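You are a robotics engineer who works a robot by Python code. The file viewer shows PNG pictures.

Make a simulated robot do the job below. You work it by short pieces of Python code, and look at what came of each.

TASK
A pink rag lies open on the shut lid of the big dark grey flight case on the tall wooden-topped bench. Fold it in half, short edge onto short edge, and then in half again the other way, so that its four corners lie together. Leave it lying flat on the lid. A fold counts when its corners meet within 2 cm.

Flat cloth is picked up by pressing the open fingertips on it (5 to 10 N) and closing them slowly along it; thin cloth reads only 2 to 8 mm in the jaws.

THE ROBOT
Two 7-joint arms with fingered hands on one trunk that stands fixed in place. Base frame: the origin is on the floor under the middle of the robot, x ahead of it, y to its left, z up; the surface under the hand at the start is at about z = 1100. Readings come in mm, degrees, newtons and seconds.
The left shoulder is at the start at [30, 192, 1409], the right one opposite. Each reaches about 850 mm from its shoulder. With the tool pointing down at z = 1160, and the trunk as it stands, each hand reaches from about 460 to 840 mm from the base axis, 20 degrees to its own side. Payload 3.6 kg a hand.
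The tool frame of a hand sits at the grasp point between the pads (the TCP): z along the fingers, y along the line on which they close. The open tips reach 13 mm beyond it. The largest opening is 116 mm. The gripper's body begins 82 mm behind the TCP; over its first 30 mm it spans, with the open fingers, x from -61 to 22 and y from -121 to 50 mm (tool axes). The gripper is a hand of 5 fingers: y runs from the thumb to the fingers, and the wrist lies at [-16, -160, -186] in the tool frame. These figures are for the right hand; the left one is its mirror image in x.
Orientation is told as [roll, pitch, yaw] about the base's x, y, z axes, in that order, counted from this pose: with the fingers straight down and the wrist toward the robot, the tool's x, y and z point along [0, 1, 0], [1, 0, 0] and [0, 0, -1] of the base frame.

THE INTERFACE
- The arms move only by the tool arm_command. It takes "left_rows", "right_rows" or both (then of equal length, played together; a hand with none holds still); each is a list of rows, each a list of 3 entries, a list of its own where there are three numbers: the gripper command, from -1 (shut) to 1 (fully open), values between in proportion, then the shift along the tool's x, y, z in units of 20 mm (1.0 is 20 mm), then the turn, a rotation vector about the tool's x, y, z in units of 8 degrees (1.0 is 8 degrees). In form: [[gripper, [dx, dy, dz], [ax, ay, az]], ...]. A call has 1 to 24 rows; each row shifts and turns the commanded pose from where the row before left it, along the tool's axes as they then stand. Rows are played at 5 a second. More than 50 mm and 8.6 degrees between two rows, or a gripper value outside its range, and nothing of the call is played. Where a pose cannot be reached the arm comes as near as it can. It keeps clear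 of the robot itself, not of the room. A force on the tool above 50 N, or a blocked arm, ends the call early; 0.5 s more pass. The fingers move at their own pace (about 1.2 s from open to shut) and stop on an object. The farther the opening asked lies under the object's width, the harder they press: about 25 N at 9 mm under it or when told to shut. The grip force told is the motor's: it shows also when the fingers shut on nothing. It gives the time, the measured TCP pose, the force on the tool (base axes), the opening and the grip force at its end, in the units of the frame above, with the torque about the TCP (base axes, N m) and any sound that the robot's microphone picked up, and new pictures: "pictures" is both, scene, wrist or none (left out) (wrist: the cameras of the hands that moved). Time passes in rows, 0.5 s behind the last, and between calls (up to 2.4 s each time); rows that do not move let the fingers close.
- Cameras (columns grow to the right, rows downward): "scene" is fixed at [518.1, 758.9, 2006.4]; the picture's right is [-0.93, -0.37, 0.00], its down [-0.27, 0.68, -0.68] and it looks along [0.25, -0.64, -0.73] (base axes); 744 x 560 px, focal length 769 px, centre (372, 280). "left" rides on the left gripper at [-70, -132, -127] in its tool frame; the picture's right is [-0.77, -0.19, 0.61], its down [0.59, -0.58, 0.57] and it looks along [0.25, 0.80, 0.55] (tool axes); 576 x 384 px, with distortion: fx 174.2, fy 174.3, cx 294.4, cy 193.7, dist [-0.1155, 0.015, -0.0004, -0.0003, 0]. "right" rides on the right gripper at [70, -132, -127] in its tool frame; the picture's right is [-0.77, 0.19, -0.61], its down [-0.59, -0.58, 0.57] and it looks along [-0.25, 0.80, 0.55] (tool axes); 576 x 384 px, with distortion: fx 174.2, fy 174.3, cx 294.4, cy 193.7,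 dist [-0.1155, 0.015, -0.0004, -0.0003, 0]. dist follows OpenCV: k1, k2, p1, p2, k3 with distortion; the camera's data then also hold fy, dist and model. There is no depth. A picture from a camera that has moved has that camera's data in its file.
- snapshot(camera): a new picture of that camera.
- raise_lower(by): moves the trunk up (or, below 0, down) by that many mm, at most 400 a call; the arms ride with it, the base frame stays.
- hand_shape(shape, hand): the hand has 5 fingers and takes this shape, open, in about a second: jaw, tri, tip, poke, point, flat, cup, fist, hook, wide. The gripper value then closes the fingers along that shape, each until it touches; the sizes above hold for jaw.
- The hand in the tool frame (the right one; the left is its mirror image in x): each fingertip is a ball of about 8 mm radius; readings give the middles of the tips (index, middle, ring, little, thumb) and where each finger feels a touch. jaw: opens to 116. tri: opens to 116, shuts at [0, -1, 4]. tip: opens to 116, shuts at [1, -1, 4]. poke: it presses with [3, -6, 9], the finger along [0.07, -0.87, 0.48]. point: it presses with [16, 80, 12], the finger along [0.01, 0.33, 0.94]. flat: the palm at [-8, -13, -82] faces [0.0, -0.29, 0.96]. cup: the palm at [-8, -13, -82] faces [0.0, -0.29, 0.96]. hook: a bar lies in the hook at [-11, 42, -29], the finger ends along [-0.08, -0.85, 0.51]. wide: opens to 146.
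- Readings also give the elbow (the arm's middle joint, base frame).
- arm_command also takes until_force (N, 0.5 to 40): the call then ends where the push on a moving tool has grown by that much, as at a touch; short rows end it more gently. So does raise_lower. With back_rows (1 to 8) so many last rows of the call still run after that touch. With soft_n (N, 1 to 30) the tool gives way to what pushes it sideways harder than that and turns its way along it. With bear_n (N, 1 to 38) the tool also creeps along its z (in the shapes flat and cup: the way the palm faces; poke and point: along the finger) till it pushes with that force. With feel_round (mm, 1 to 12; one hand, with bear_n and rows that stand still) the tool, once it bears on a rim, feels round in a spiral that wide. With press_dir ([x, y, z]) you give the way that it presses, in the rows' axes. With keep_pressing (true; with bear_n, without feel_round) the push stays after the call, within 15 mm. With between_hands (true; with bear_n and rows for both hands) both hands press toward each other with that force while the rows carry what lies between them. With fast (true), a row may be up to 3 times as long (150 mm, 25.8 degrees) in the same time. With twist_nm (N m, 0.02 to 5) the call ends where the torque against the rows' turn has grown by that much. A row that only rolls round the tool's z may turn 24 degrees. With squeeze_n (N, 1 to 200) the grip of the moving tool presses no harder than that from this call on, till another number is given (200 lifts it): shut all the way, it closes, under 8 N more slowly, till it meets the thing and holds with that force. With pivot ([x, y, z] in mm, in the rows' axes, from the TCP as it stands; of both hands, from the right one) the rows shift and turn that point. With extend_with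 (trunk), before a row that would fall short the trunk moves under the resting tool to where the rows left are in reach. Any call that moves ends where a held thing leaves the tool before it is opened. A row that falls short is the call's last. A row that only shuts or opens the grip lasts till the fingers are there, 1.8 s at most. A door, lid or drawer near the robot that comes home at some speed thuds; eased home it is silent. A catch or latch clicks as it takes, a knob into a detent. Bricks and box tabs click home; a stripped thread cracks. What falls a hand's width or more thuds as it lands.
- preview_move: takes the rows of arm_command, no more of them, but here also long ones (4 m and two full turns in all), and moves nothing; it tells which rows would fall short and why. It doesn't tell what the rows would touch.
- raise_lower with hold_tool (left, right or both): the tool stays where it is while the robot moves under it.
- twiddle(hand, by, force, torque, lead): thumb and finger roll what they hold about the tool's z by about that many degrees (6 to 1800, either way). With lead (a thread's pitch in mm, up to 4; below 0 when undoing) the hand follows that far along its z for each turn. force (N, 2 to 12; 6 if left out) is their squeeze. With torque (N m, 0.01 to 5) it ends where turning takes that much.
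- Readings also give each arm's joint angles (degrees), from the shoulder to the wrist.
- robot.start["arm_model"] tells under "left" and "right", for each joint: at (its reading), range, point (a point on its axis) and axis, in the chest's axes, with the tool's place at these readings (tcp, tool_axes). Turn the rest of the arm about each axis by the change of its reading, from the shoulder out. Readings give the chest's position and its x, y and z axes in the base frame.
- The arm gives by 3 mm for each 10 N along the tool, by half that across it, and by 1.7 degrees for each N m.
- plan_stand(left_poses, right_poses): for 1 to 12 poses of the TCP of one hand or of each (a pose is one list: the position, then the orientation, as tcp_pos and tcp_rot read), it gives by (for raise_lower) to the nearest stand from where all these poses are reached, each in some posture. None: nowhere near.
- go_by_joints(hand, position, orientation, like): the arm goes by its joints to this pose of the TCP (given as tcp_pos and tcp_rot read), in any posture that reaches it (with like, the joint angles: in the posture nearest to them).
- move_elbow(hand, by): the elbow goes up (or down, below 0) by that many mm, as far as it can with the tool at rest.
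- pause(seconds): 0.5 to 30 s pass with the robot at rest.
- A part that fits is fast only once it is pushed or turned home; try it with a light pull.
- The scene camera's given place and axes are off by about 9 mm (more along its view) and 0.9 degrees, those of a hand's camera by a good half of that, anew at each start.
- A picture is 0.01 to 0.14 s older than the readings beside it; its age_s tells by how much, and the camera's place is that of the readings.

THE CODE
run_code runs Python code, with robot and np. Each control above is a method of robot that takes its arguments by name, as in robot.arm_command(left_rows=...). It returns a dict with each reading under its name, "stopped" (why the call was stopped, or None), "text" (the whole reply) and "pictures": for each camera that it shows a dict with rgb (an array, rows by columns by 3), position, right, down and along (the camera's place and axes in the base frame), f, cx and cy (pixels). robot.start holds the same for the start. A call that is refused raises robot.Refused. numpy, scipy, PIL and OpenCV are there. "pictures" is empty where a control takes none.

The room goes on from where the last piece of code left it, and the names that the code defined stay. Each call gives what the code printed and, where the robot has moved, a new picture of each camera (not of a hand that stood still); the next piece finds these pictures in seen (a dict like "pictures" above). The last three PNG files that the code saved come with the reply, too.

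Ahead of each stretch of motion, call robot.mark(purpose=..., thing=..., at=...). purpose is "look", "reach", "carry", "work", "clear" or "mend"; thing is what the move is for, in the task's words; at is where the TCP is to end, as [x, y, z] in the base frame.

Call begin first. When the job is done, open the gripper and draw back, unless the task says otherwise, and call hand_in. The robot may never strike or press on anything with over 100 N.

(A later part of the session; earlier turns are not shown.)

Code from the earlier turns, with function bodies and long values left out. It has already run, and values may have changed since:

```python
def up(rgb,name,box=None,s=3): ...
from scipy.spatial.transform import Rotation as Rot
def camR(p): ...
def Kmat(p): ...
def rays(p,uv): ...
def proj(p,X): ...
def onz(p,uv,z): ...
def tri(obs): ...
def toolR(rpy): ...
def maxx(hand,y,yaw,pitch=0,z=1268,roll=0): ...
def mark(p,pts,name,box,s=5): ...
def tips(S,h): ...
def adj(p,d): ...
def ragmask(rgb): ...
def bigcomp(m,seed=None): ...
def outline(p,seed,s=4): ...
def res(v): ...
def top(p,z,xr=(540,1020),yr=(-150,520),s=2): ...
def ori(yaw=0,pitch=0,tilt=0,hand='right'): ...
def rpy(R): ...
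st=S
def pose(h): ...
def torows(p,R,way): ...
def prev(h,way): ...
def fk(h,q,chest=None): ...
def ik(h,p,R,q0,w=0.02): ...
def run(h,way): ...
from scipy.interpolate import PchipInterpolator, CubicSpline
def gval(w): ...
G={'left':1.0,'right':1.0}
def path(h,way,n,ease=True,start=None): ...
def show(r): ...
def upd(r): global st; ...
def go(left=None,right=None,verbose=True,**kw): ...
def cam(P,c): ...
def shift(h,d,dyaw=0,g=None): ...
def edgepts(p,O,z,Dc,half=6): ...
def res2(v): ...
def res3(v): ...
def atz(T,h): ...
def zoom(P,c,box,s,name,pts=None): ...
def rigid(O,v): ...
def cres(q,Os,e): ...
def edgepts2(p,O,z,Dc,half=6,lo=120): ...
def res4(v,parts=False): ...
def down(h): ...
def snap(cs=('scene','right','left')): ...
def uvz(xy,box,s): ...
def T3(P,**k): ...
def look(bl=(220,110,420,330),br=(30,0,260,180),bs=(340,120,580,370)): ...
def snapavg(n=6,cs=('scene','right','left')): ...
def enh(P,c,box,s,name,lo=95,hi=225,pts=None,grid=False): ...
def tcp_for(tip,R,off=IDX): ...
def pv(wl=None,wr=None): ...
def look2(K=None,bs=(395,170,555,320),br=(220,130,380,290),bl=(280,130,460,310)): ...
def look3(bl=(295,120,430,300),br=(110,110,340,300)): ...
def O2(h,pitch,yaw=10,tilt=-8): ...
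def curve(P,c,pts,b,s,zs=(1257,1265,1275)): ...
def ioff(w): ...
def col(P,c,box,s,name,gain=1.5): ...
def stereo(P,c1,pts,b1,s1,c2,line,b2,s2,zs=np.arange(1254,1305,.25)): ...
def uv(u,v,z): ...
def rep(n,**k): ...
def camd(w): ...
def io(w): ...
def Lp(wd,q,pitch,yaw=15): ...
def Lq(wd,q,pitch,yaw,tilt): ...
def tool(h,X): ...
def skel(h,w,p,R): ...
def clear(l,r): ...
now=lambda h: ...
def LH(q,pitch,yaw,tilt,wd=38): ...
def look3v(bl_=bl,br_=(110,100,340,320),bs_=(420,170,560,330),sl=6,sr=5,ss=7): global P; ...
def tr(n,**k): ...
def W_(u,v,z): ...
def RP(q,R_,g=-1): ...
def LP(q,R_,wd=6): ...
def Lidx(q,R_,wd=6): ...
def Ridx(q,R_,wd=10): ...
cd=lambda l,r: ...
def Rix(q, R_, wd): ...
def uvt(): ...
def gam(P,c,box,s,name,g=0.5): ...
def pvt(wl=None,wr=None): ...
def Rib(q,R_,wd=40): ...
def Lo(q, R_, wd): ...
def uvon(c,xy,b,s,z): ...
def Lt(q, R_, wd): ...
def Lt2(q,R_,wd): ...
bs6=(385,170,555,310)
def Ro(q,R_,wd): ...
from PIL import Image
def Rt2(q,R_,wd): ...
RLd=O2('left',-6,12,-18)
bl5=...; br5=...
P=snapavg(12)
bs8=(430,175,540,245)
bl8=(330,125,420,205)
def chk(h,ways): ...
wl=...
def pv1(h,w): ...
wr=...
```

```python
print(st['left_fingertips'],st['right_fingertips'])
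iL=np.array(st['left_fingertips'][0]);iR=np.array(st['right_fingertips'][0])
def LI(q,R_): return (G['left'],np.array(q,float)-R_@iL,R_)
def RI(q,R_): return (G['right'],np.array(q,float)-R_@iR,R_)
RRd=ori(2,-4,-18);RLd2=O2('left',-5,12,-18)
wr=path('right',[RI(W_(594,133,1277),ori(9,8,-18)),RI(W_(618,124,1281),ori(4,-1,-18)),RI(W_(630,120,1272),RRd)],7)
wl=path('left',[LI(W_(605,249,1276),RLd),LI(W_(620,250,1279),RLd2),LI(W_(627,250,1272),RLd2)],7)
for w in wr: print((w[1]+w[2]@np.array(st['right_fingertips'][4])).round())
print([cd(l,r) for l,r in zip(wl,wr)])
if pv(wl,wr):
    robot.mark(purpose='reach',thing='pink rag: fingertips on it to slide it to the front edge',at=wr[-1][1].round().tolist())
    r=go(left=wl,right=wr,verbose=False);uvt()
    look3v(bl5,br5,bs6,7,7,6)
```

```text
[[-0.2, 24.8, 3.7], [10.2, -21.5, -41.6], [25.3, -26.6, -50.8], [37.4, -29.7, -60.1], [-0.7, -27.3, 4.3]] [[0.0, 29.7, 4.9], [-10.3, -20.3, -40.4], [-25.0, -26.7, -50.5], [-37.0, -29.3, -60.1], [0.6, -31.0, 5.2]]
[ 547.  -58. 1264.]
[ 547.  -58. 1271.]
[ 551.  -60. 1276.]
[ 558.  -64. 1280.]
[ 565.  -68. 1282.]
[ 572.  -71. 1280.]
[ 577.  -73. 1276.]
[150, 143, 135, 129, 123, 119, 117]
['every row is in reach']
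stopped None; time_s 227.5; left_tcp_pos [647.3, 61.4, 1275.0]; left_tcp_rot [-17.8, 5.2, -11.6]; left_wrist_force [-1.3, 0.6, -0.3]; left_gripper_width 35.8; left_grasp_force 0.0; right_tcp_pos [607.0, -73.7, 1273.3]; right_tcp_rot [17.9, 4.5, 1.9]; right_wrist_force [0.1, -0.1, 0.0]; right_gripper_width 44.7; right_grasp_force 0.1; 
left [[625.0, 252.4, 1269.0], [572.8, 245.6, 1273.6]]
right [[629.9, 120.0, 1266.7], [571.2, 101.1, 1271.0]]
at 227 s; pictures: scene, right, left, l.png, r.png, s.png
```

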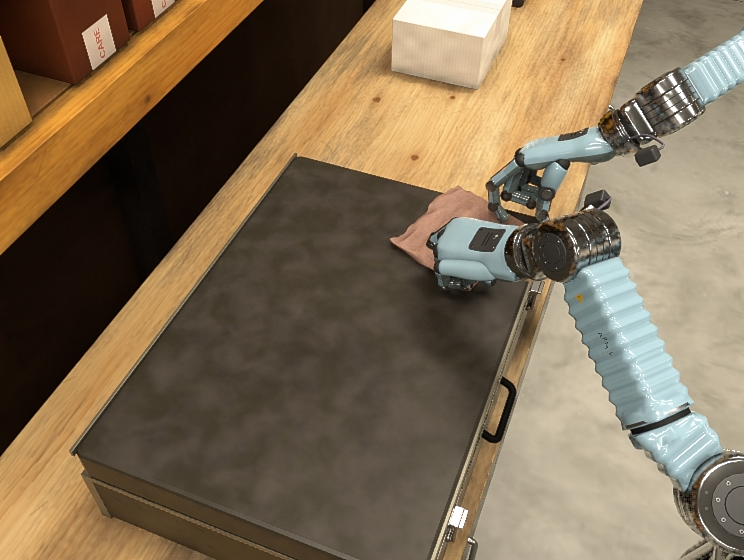

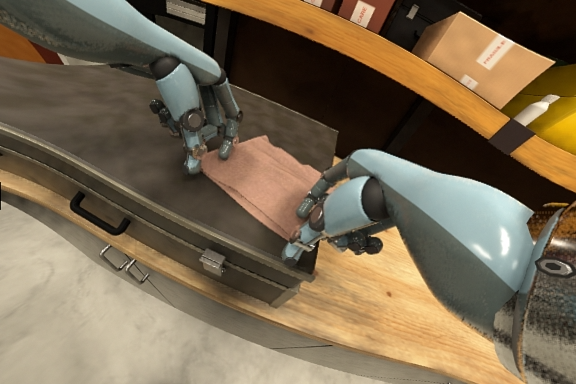

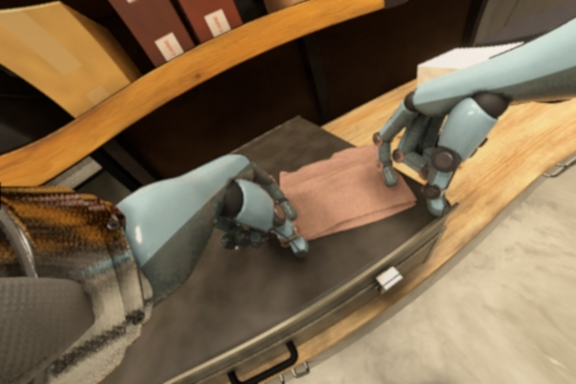

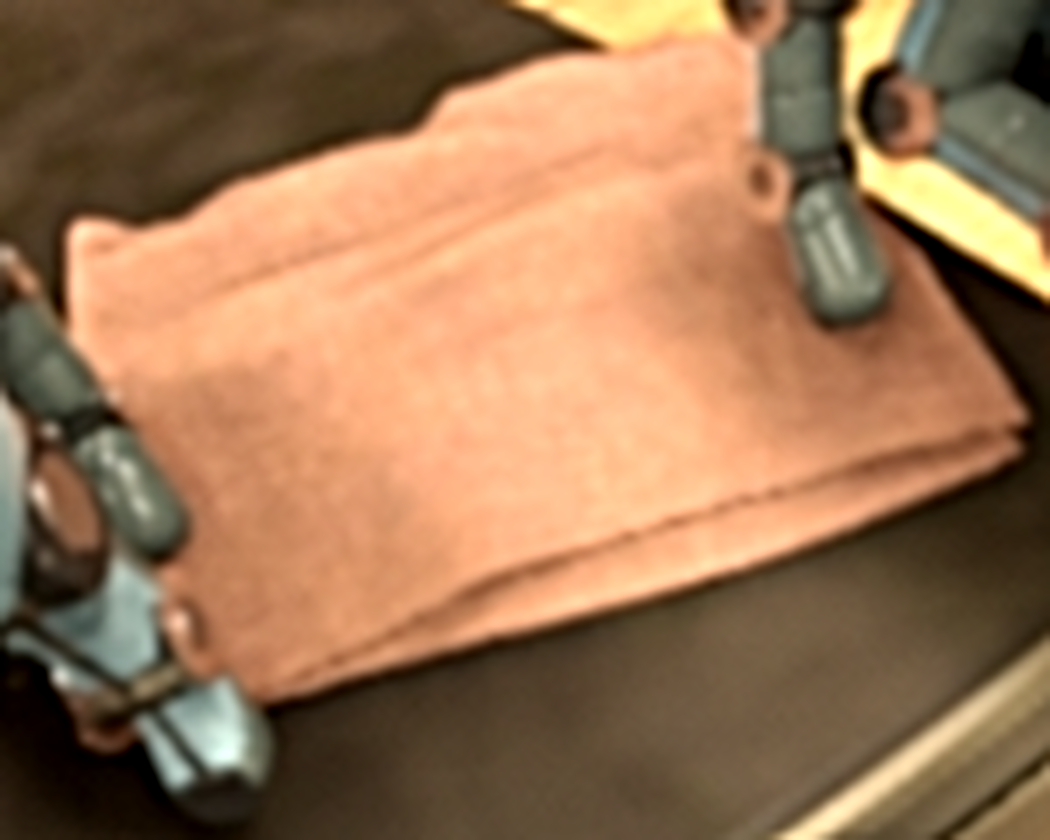

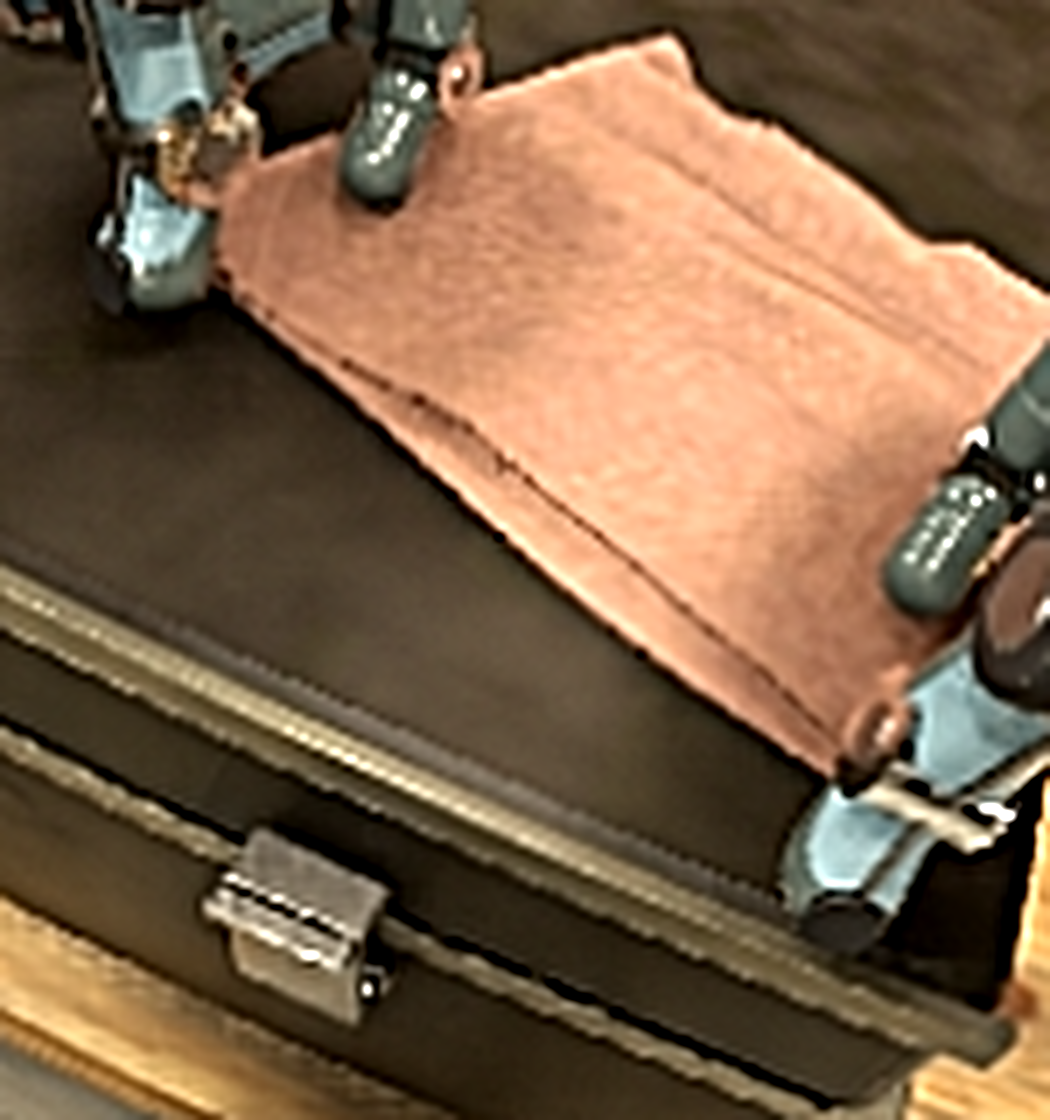

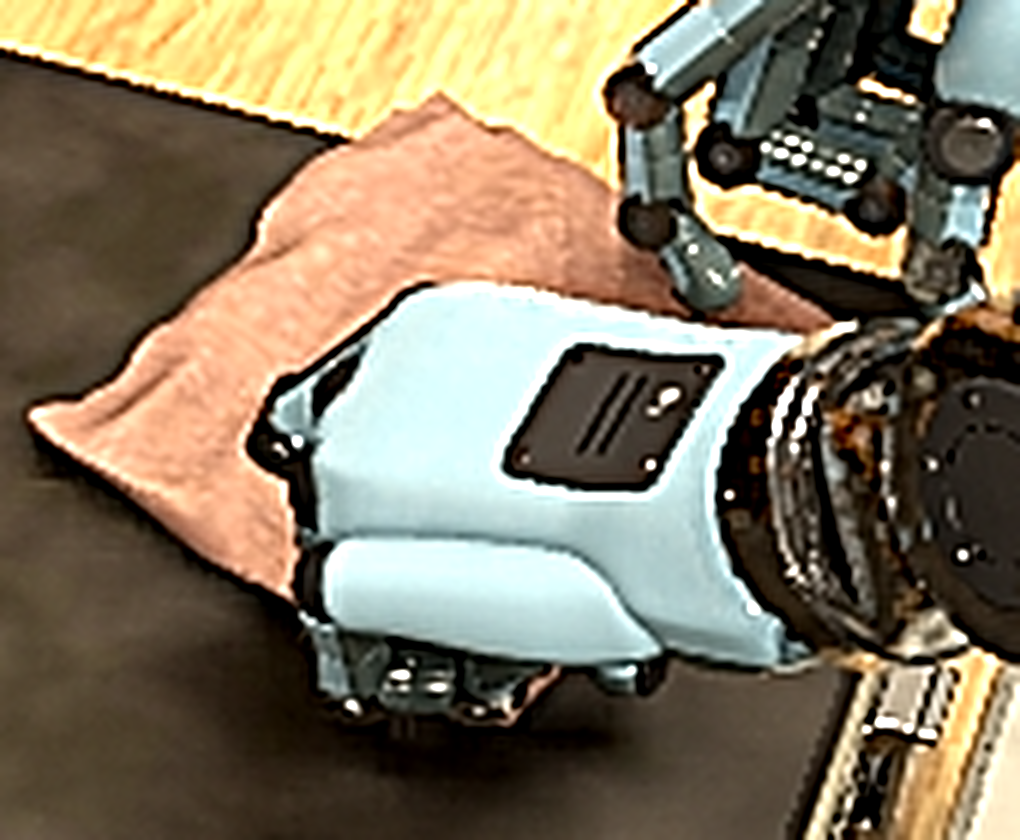

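```python
def dragway(qr_list,ang_list,n,ease=True):
    tl,trr=tips(st,'left')[0],tips(st,'right')[0];(pl,Rl),(pr,Rr)=pose('left'),pose('right')
    Q=np.array([np.r_[trr[:2],0]]+[np.r_[q,a] for q,a in zip(qr_list,ang_list)],float)
    t=np.r_[0,np.cumsum(np.linalg.norm(np.diff(Q[:,:2],axis=0),axis=1))];t/=t[-1]
    u=np.linspace(0,1,n+1)[1:];u=0.5*u+0.5*(3*u*u-2*u**3) if ease else u
    wl,wr=[],[]
    for x,y,a in PchipInterpolator(t,Q)(np.clip(u,0,1)):
        Z=Rot.from_euler('z',a,degrees=True).as_matrix();o=np.array([x,y,trr[2]])
        wl.append((G['left'],o+Z@(pl-trr),Z@Rl));wr.append((G['right'],o+Z@(pr-trr),Z@Rr))
    return wl,wr
wl,wr=dragway([(636,-25),(622,22)],[6,16.4],15)
wl=[now('left')]*3+wl;wr=[now('right')]*3+wr
print([cd(l,r) for l,r in zip(wl,wr)][-1],wl[-1][1]+wl[-1][2]@iL)
if pv(wl,wr):
    robot.mark(purpose='work',thing='pink rag: slide it toward the front edge of the lid',at=wr[-1][1].round().tolist())
    r=go(left=wl,right=wr,verbose=False,bear_n=2.5);print(tips(st,'left')[[0,4]],tips(st,'right')[[0,4]])
    bs9=(360,200,530,340)
    look3v(bl5,br5,bs9,7,7,6)
```

```text
115 [ 618.3  153.4 1269.3]
['every row is in reach']
stopped None; time_s 231.6; left_tcp_pos [596.1, 150.9, 1270.6]; left_tcp_rot [-18.1, 4.5, 4.5]; left_wrist_force [1.1, -0.1, 6.0]; left_gripper_width 35.7; left_grasp_force 0.1; right_tcp_pos [592.9, 12.4, 1271.5]; right_tcp_rot [17.8, 4.5, 18.2]; right_wrist_force [0.2, 0.4, 1.3]; right_gripper_width 45.0; right_grasp_force 0.0; 
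[[ 621.7  151.3 1264.6]
 [ 568.8  146.7 1268.9]] [[ 621.5   22.7 1264.9]
 [ 562.5    4.7 1269.2]]
at 232 s; pictures: scene, right, left, l.png, r.png, s.png
```

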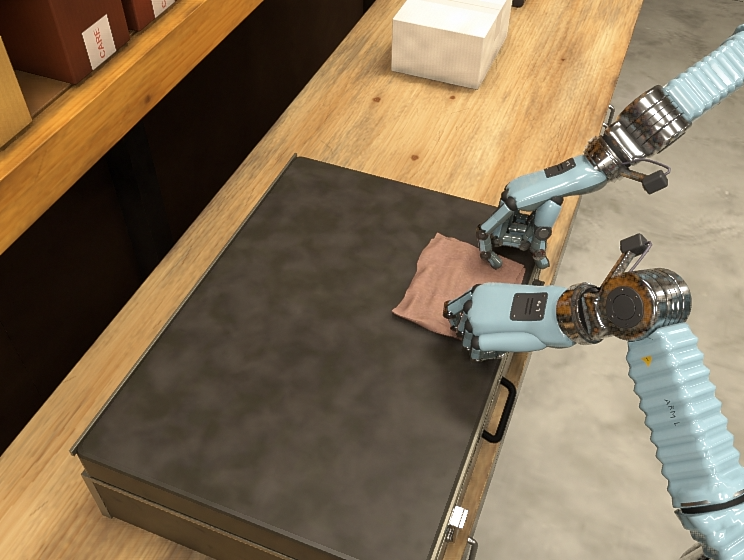

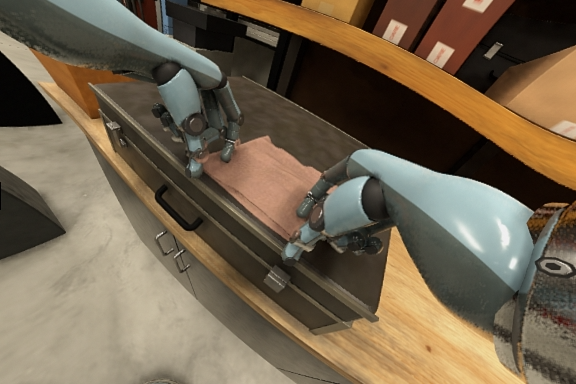

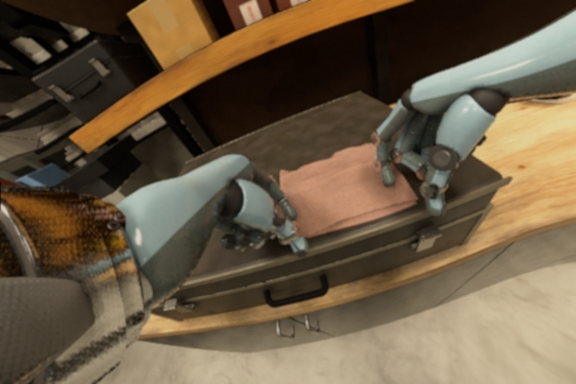

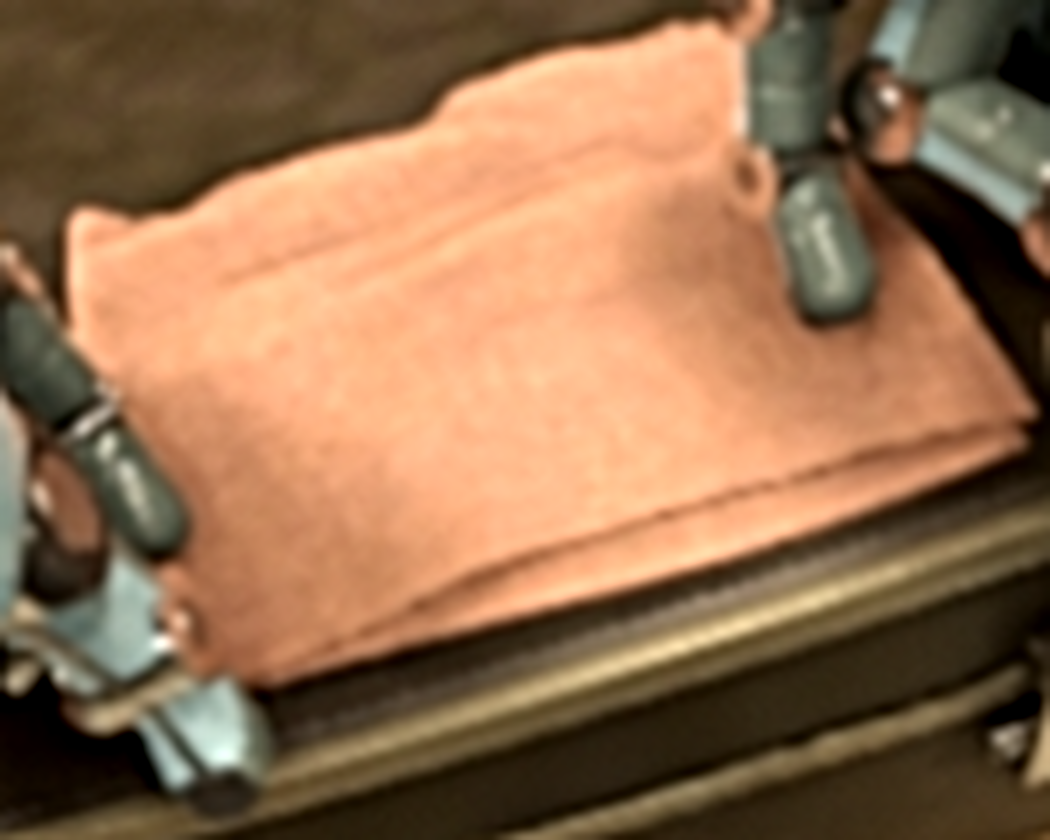

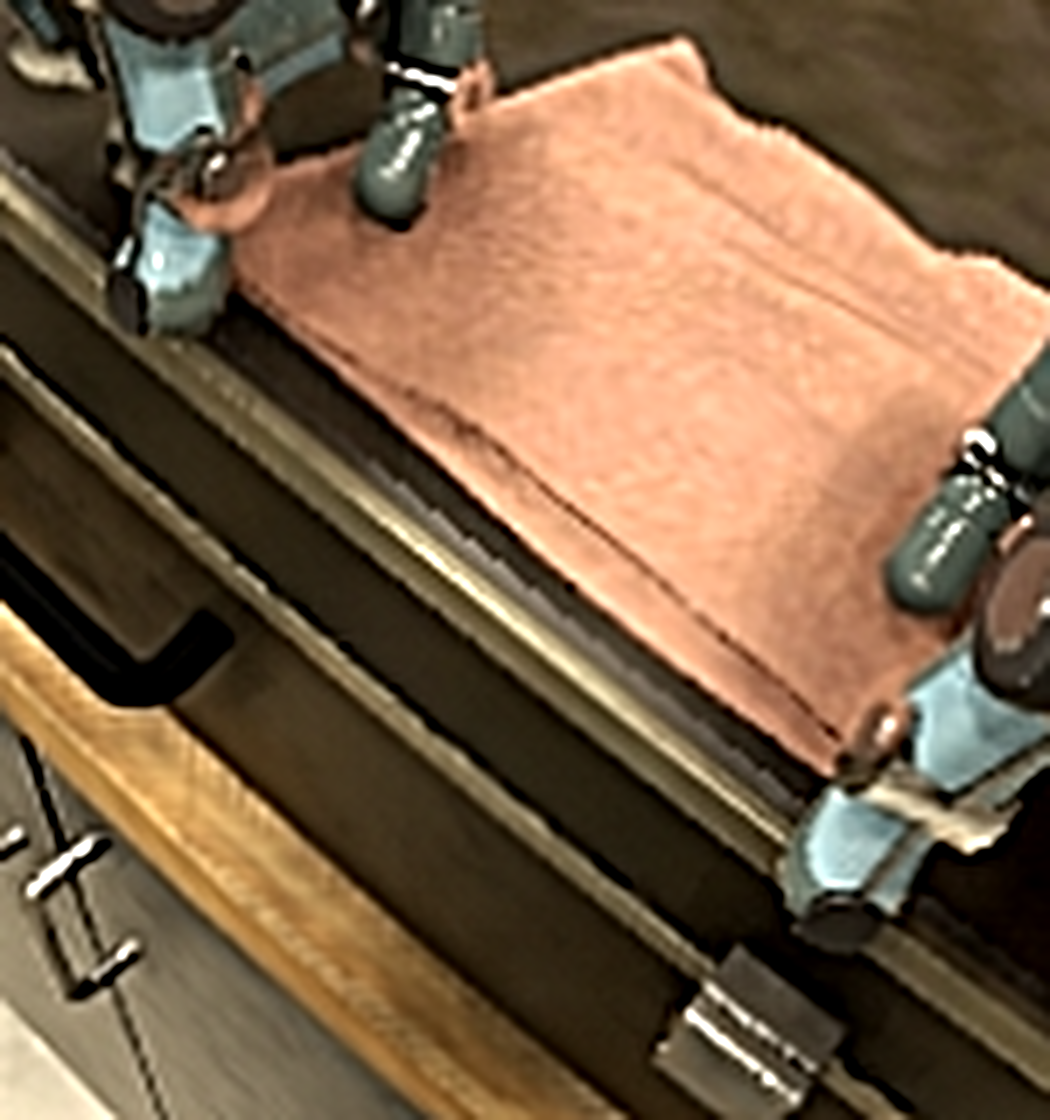

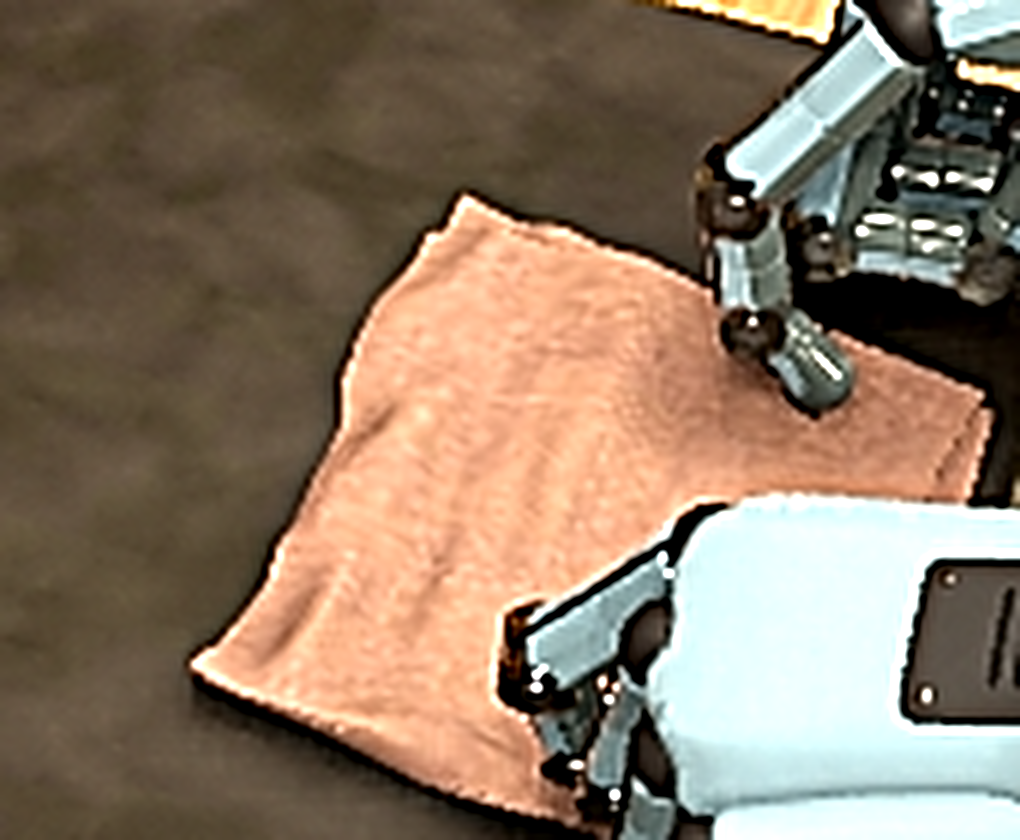

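```python
P=snapavg(16)
bs10=(405,222,475,282);bl10=(325,132,395,182)
col(P,'scene',bs10,15,'/tmp/s.png',1.3);enh(P,'scene',bs10,15,'/tmp/r.png',110,230);enh(P,'left',bl10,15,'/tmp/l.png',130,240)
```

```text
at 232 s; pictures: s.png, r.png, l.png
```

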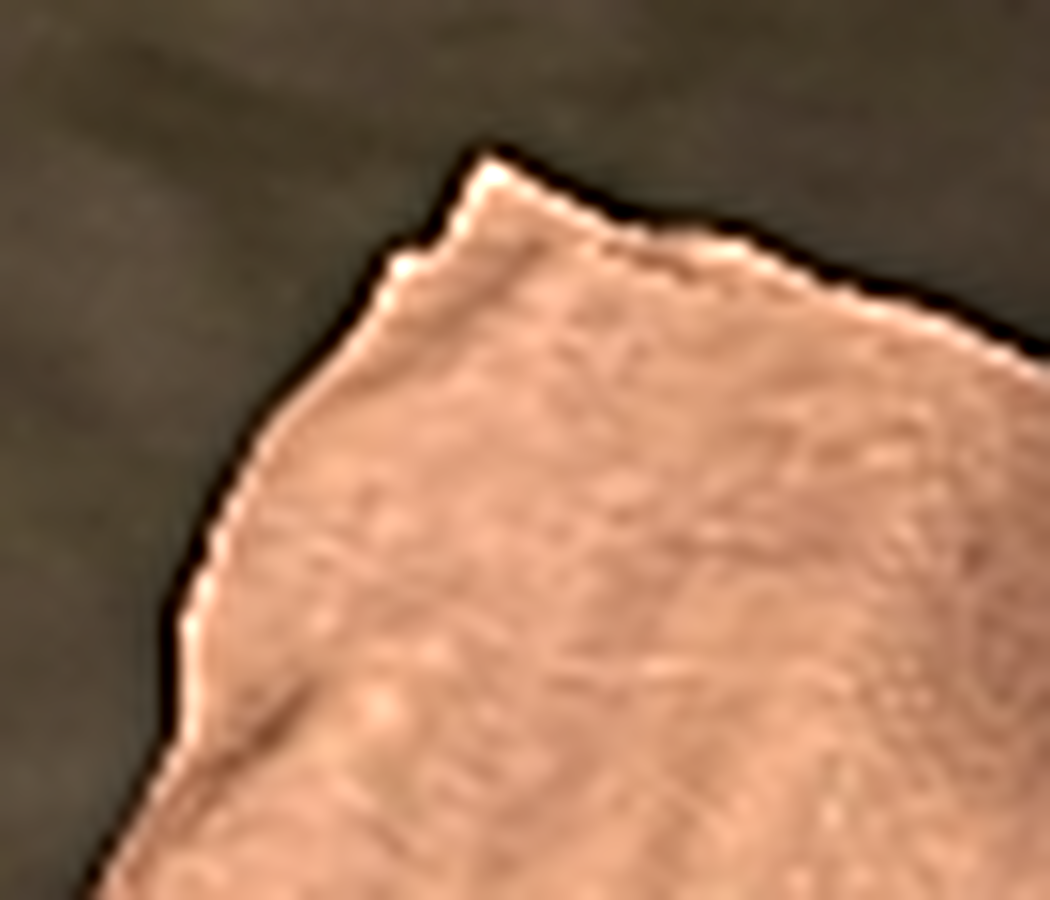

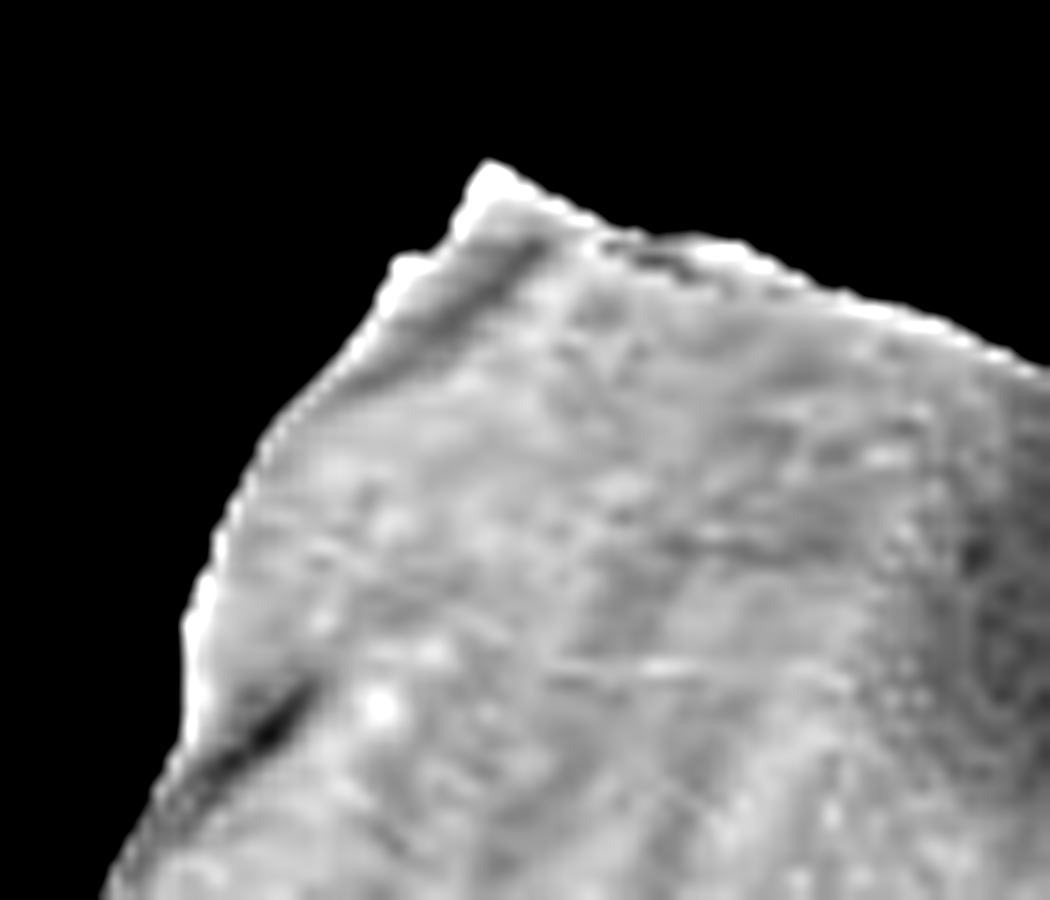

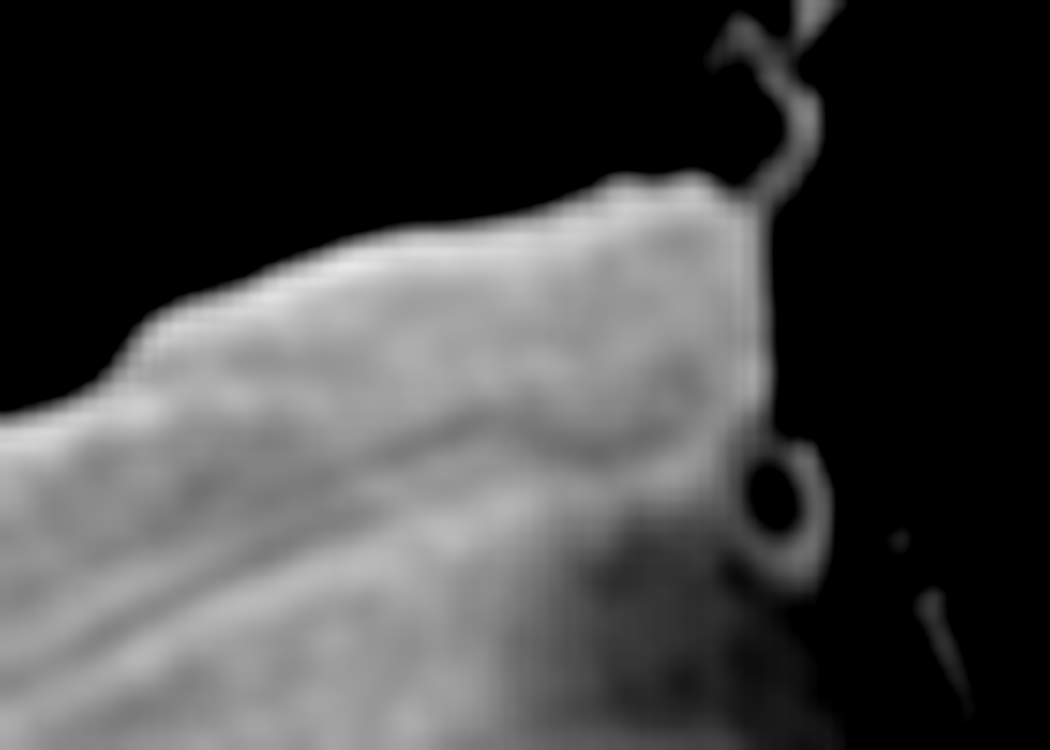

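```python
A_=tr('A',scene=((487,155),bs10,15),left=((695,170),bl10,15))
B_=tr('B',scene=((400,255),bs10,15),left=((620,173),bl10,15))
tr('flap',scene=((180,625),bs10,15),left=((155,315),bl10,15))
tr('flap2',scene=((270,425),bs10,15),left=((400,228),bl10,15))
tr('near inner',scene=((985,393),bs9,6),left=((1040,413),bl5,7))
tr('near outer',scene=((994,412),bs9,6),left=((1030,442),bl5,7))
tr('crease far',scene=((190,662),bs9,6),left=((80,208),bl5,7),right=((685,38),br5,7))
for z in (1256.5,1260,1264):
    print(z,[onz(cam(P,'scene'),uvz(xy,bs10,15),z)[0][:2].round(1).tolist() for xy in [(487,155),(400,255),(640,232),(730,240),(850,290),(1045,365)]])
ims=[top(cam(P,c),1259,(560,760),(-30,200),4.5) for c in ('left','right','scene')]
for n,i in zip('abc',ims): Image.fromarray(np.clip(i*1.2,0,255).astype(np.uint8)).save(f'/tmp/{n}.png')
```

```text
A [ 716.1   -2.8 1262.5] 2.3 u,v 684.7 209.3
B [ 721.7    5.2 1258.7] 0.1 u,v 687.7 218.6
flap [ 725.    59.6 1259.2] 0.4 u,v 674.7 271.5
flap2 [ 726.3   30.  1258. ] 0.5 u,v 684.7 243.6
near inner [ 585.5    5.3 1257.6] 0.3 u,v 557.6 178.3
near outer [ 582.2    8.9 1255.9] 0.2 u,v 553.3 180.8
crease far [ 725.4  157.5 1265. ] 1.0 u,v 646.2 365.1
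1256.5 [[719.0, -13.6], [722.4, 2.8], [702.0, -9.0], [693.6, -11.2], [680.8, -8.9], [660.5, -6.1]]
1260 [[718.1, -10.0], [721.4, 6.3], [701.1, -5.4], [692.7, -7.6], [680.0, -5.3], [659.8, -2.5]]
1264 [[717.0, -5.9], [720.3, 10.4], [700.1, -1.3], [691.8, -3.5], [679.2, -1.2], [659.1, 1.6]]
at 232 s; pictures: a.png, b.png, c.png
```

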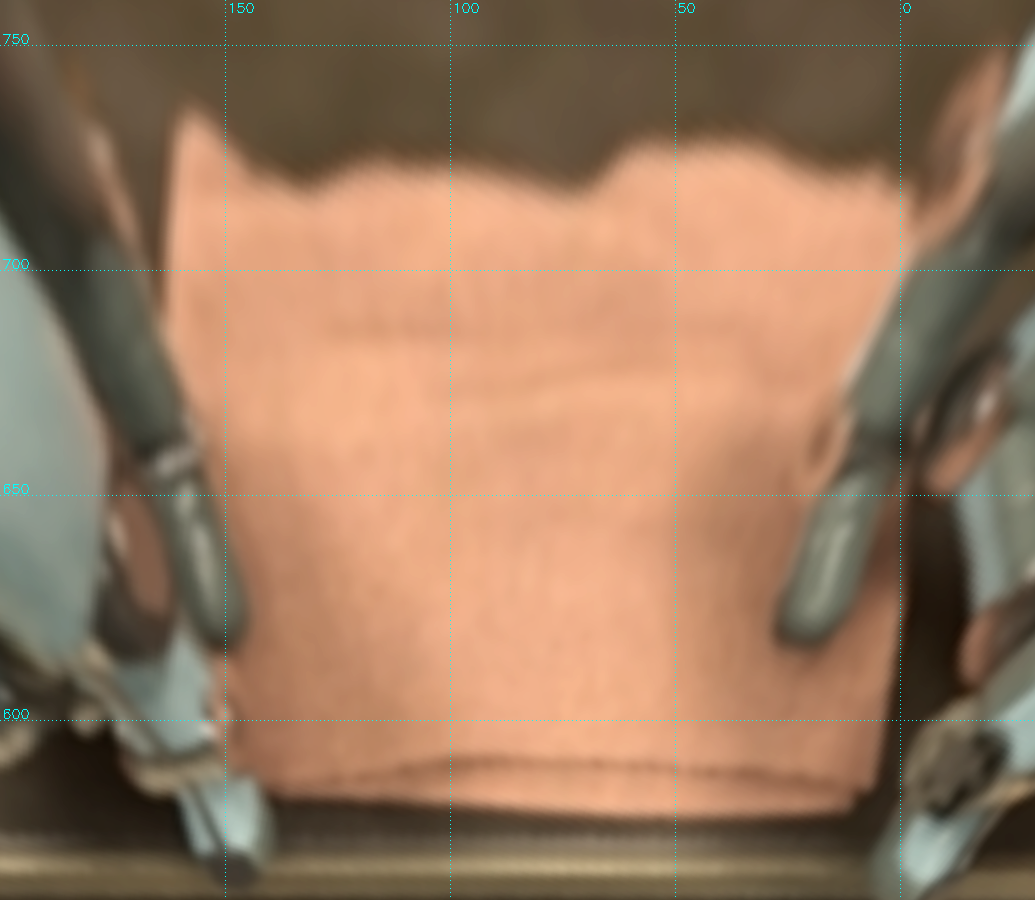

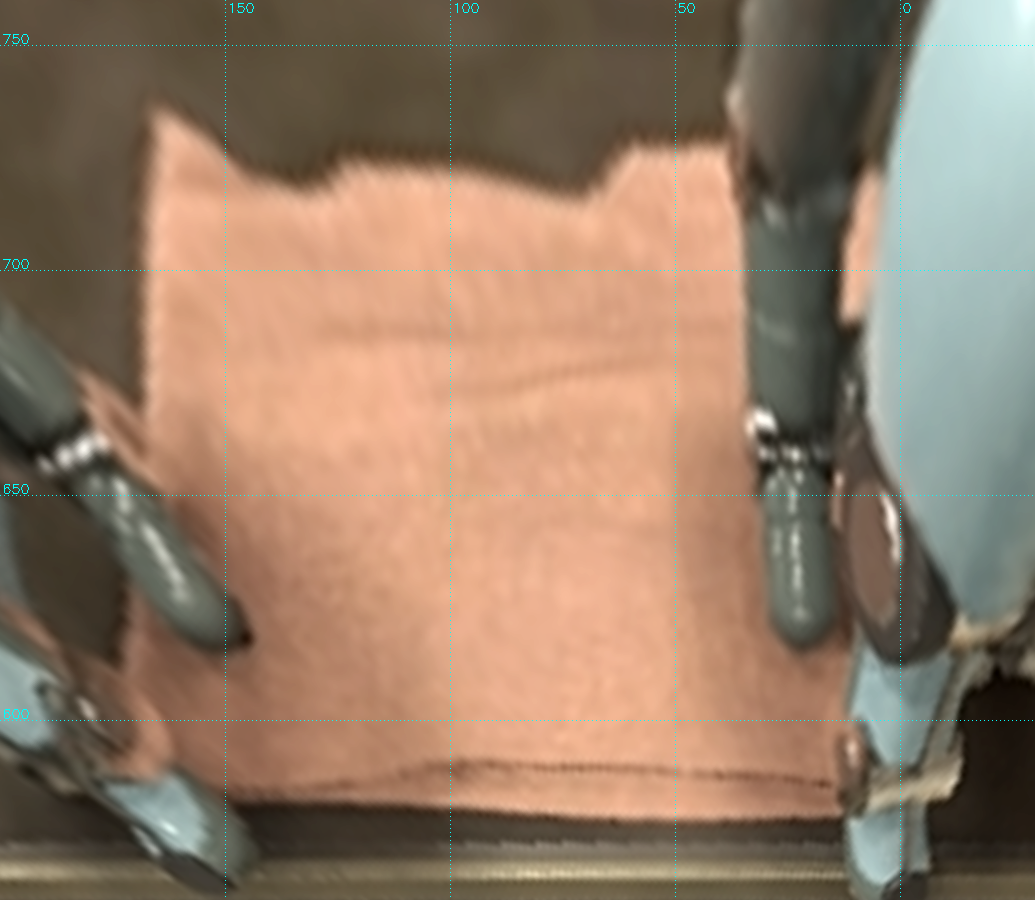

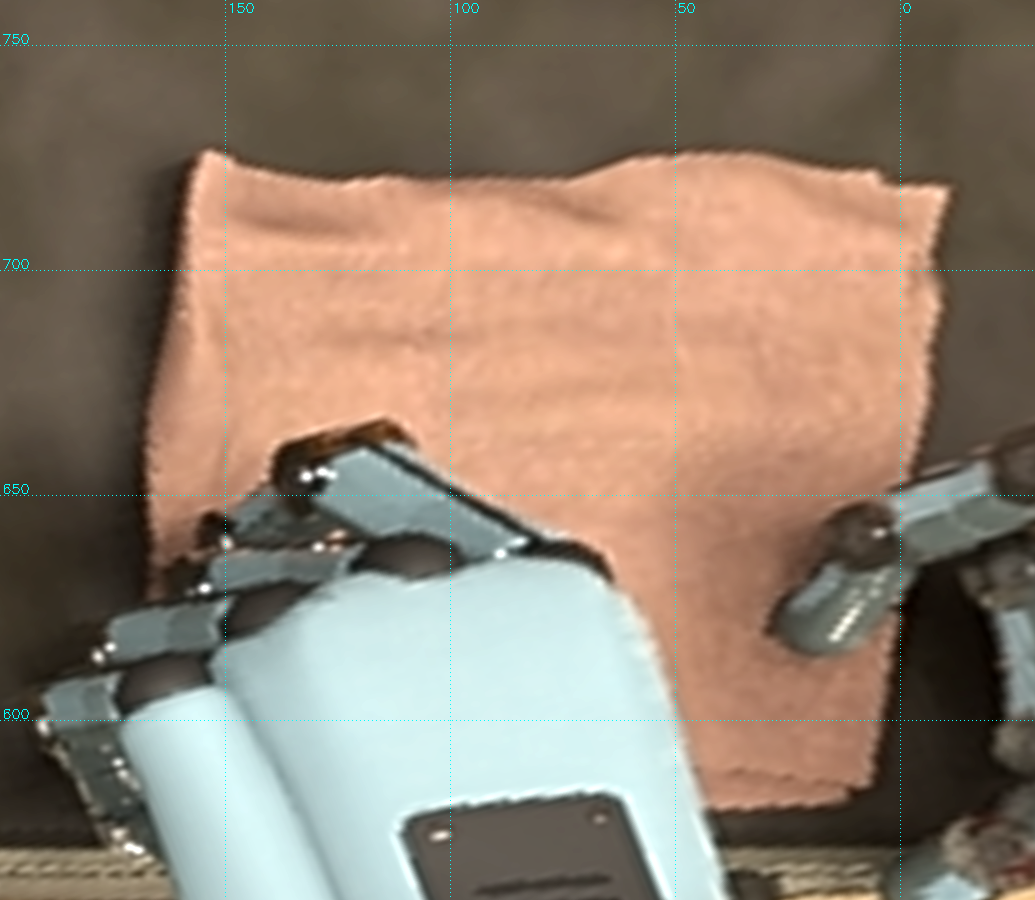

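```python
wl,wr=dragway([(612,24),(602,25.5)],[0,0],4,ease=False)
wl=[now('left')]+wl;wr=[now('right')]+wr
if pv(wl,wr):
    robot.mark(purpose='work',thing='pink rag: slide its near edge over the front of the lid',at=[554,18,1271])
    r=go(left=wl,right=wr,verbose=False,bear_n=2.5);print(tips(st,'left')[[0,4]],tips(st,'right')[[0,4]])
    look3v(bl5,br5,bs9,7,7,6)
```

```text
['every row is in reach']
stopped None; time_s 233.1; left_tcp_pos [575.4, 155.2, 1272.0]; left_tcp_rot [-17.7, 4.9, 4.7]; left_wrist_force [-0.7, -0.3, 2.7]; left_gripper_width 35.8; left_grasp_force 0.1; right_tcp_pos [572.7, 14.8, 1272.1]; right_tcp_rot [17.8, 4.4, 18.2]; right_wrist_force [0.4, 0.9, 1.5]; right_gripper_width 45.3; right_grasp_force 0.0; 
[[ 599.7  155.9 1264.5]
 [ 548.1  151.  1270.5]] [[ 600.    25.  1265.3]
 [ 542.3    7.1 1269.7]]
at 233 s; pictures: scene, right, left, l.png, r.png, s.png
```

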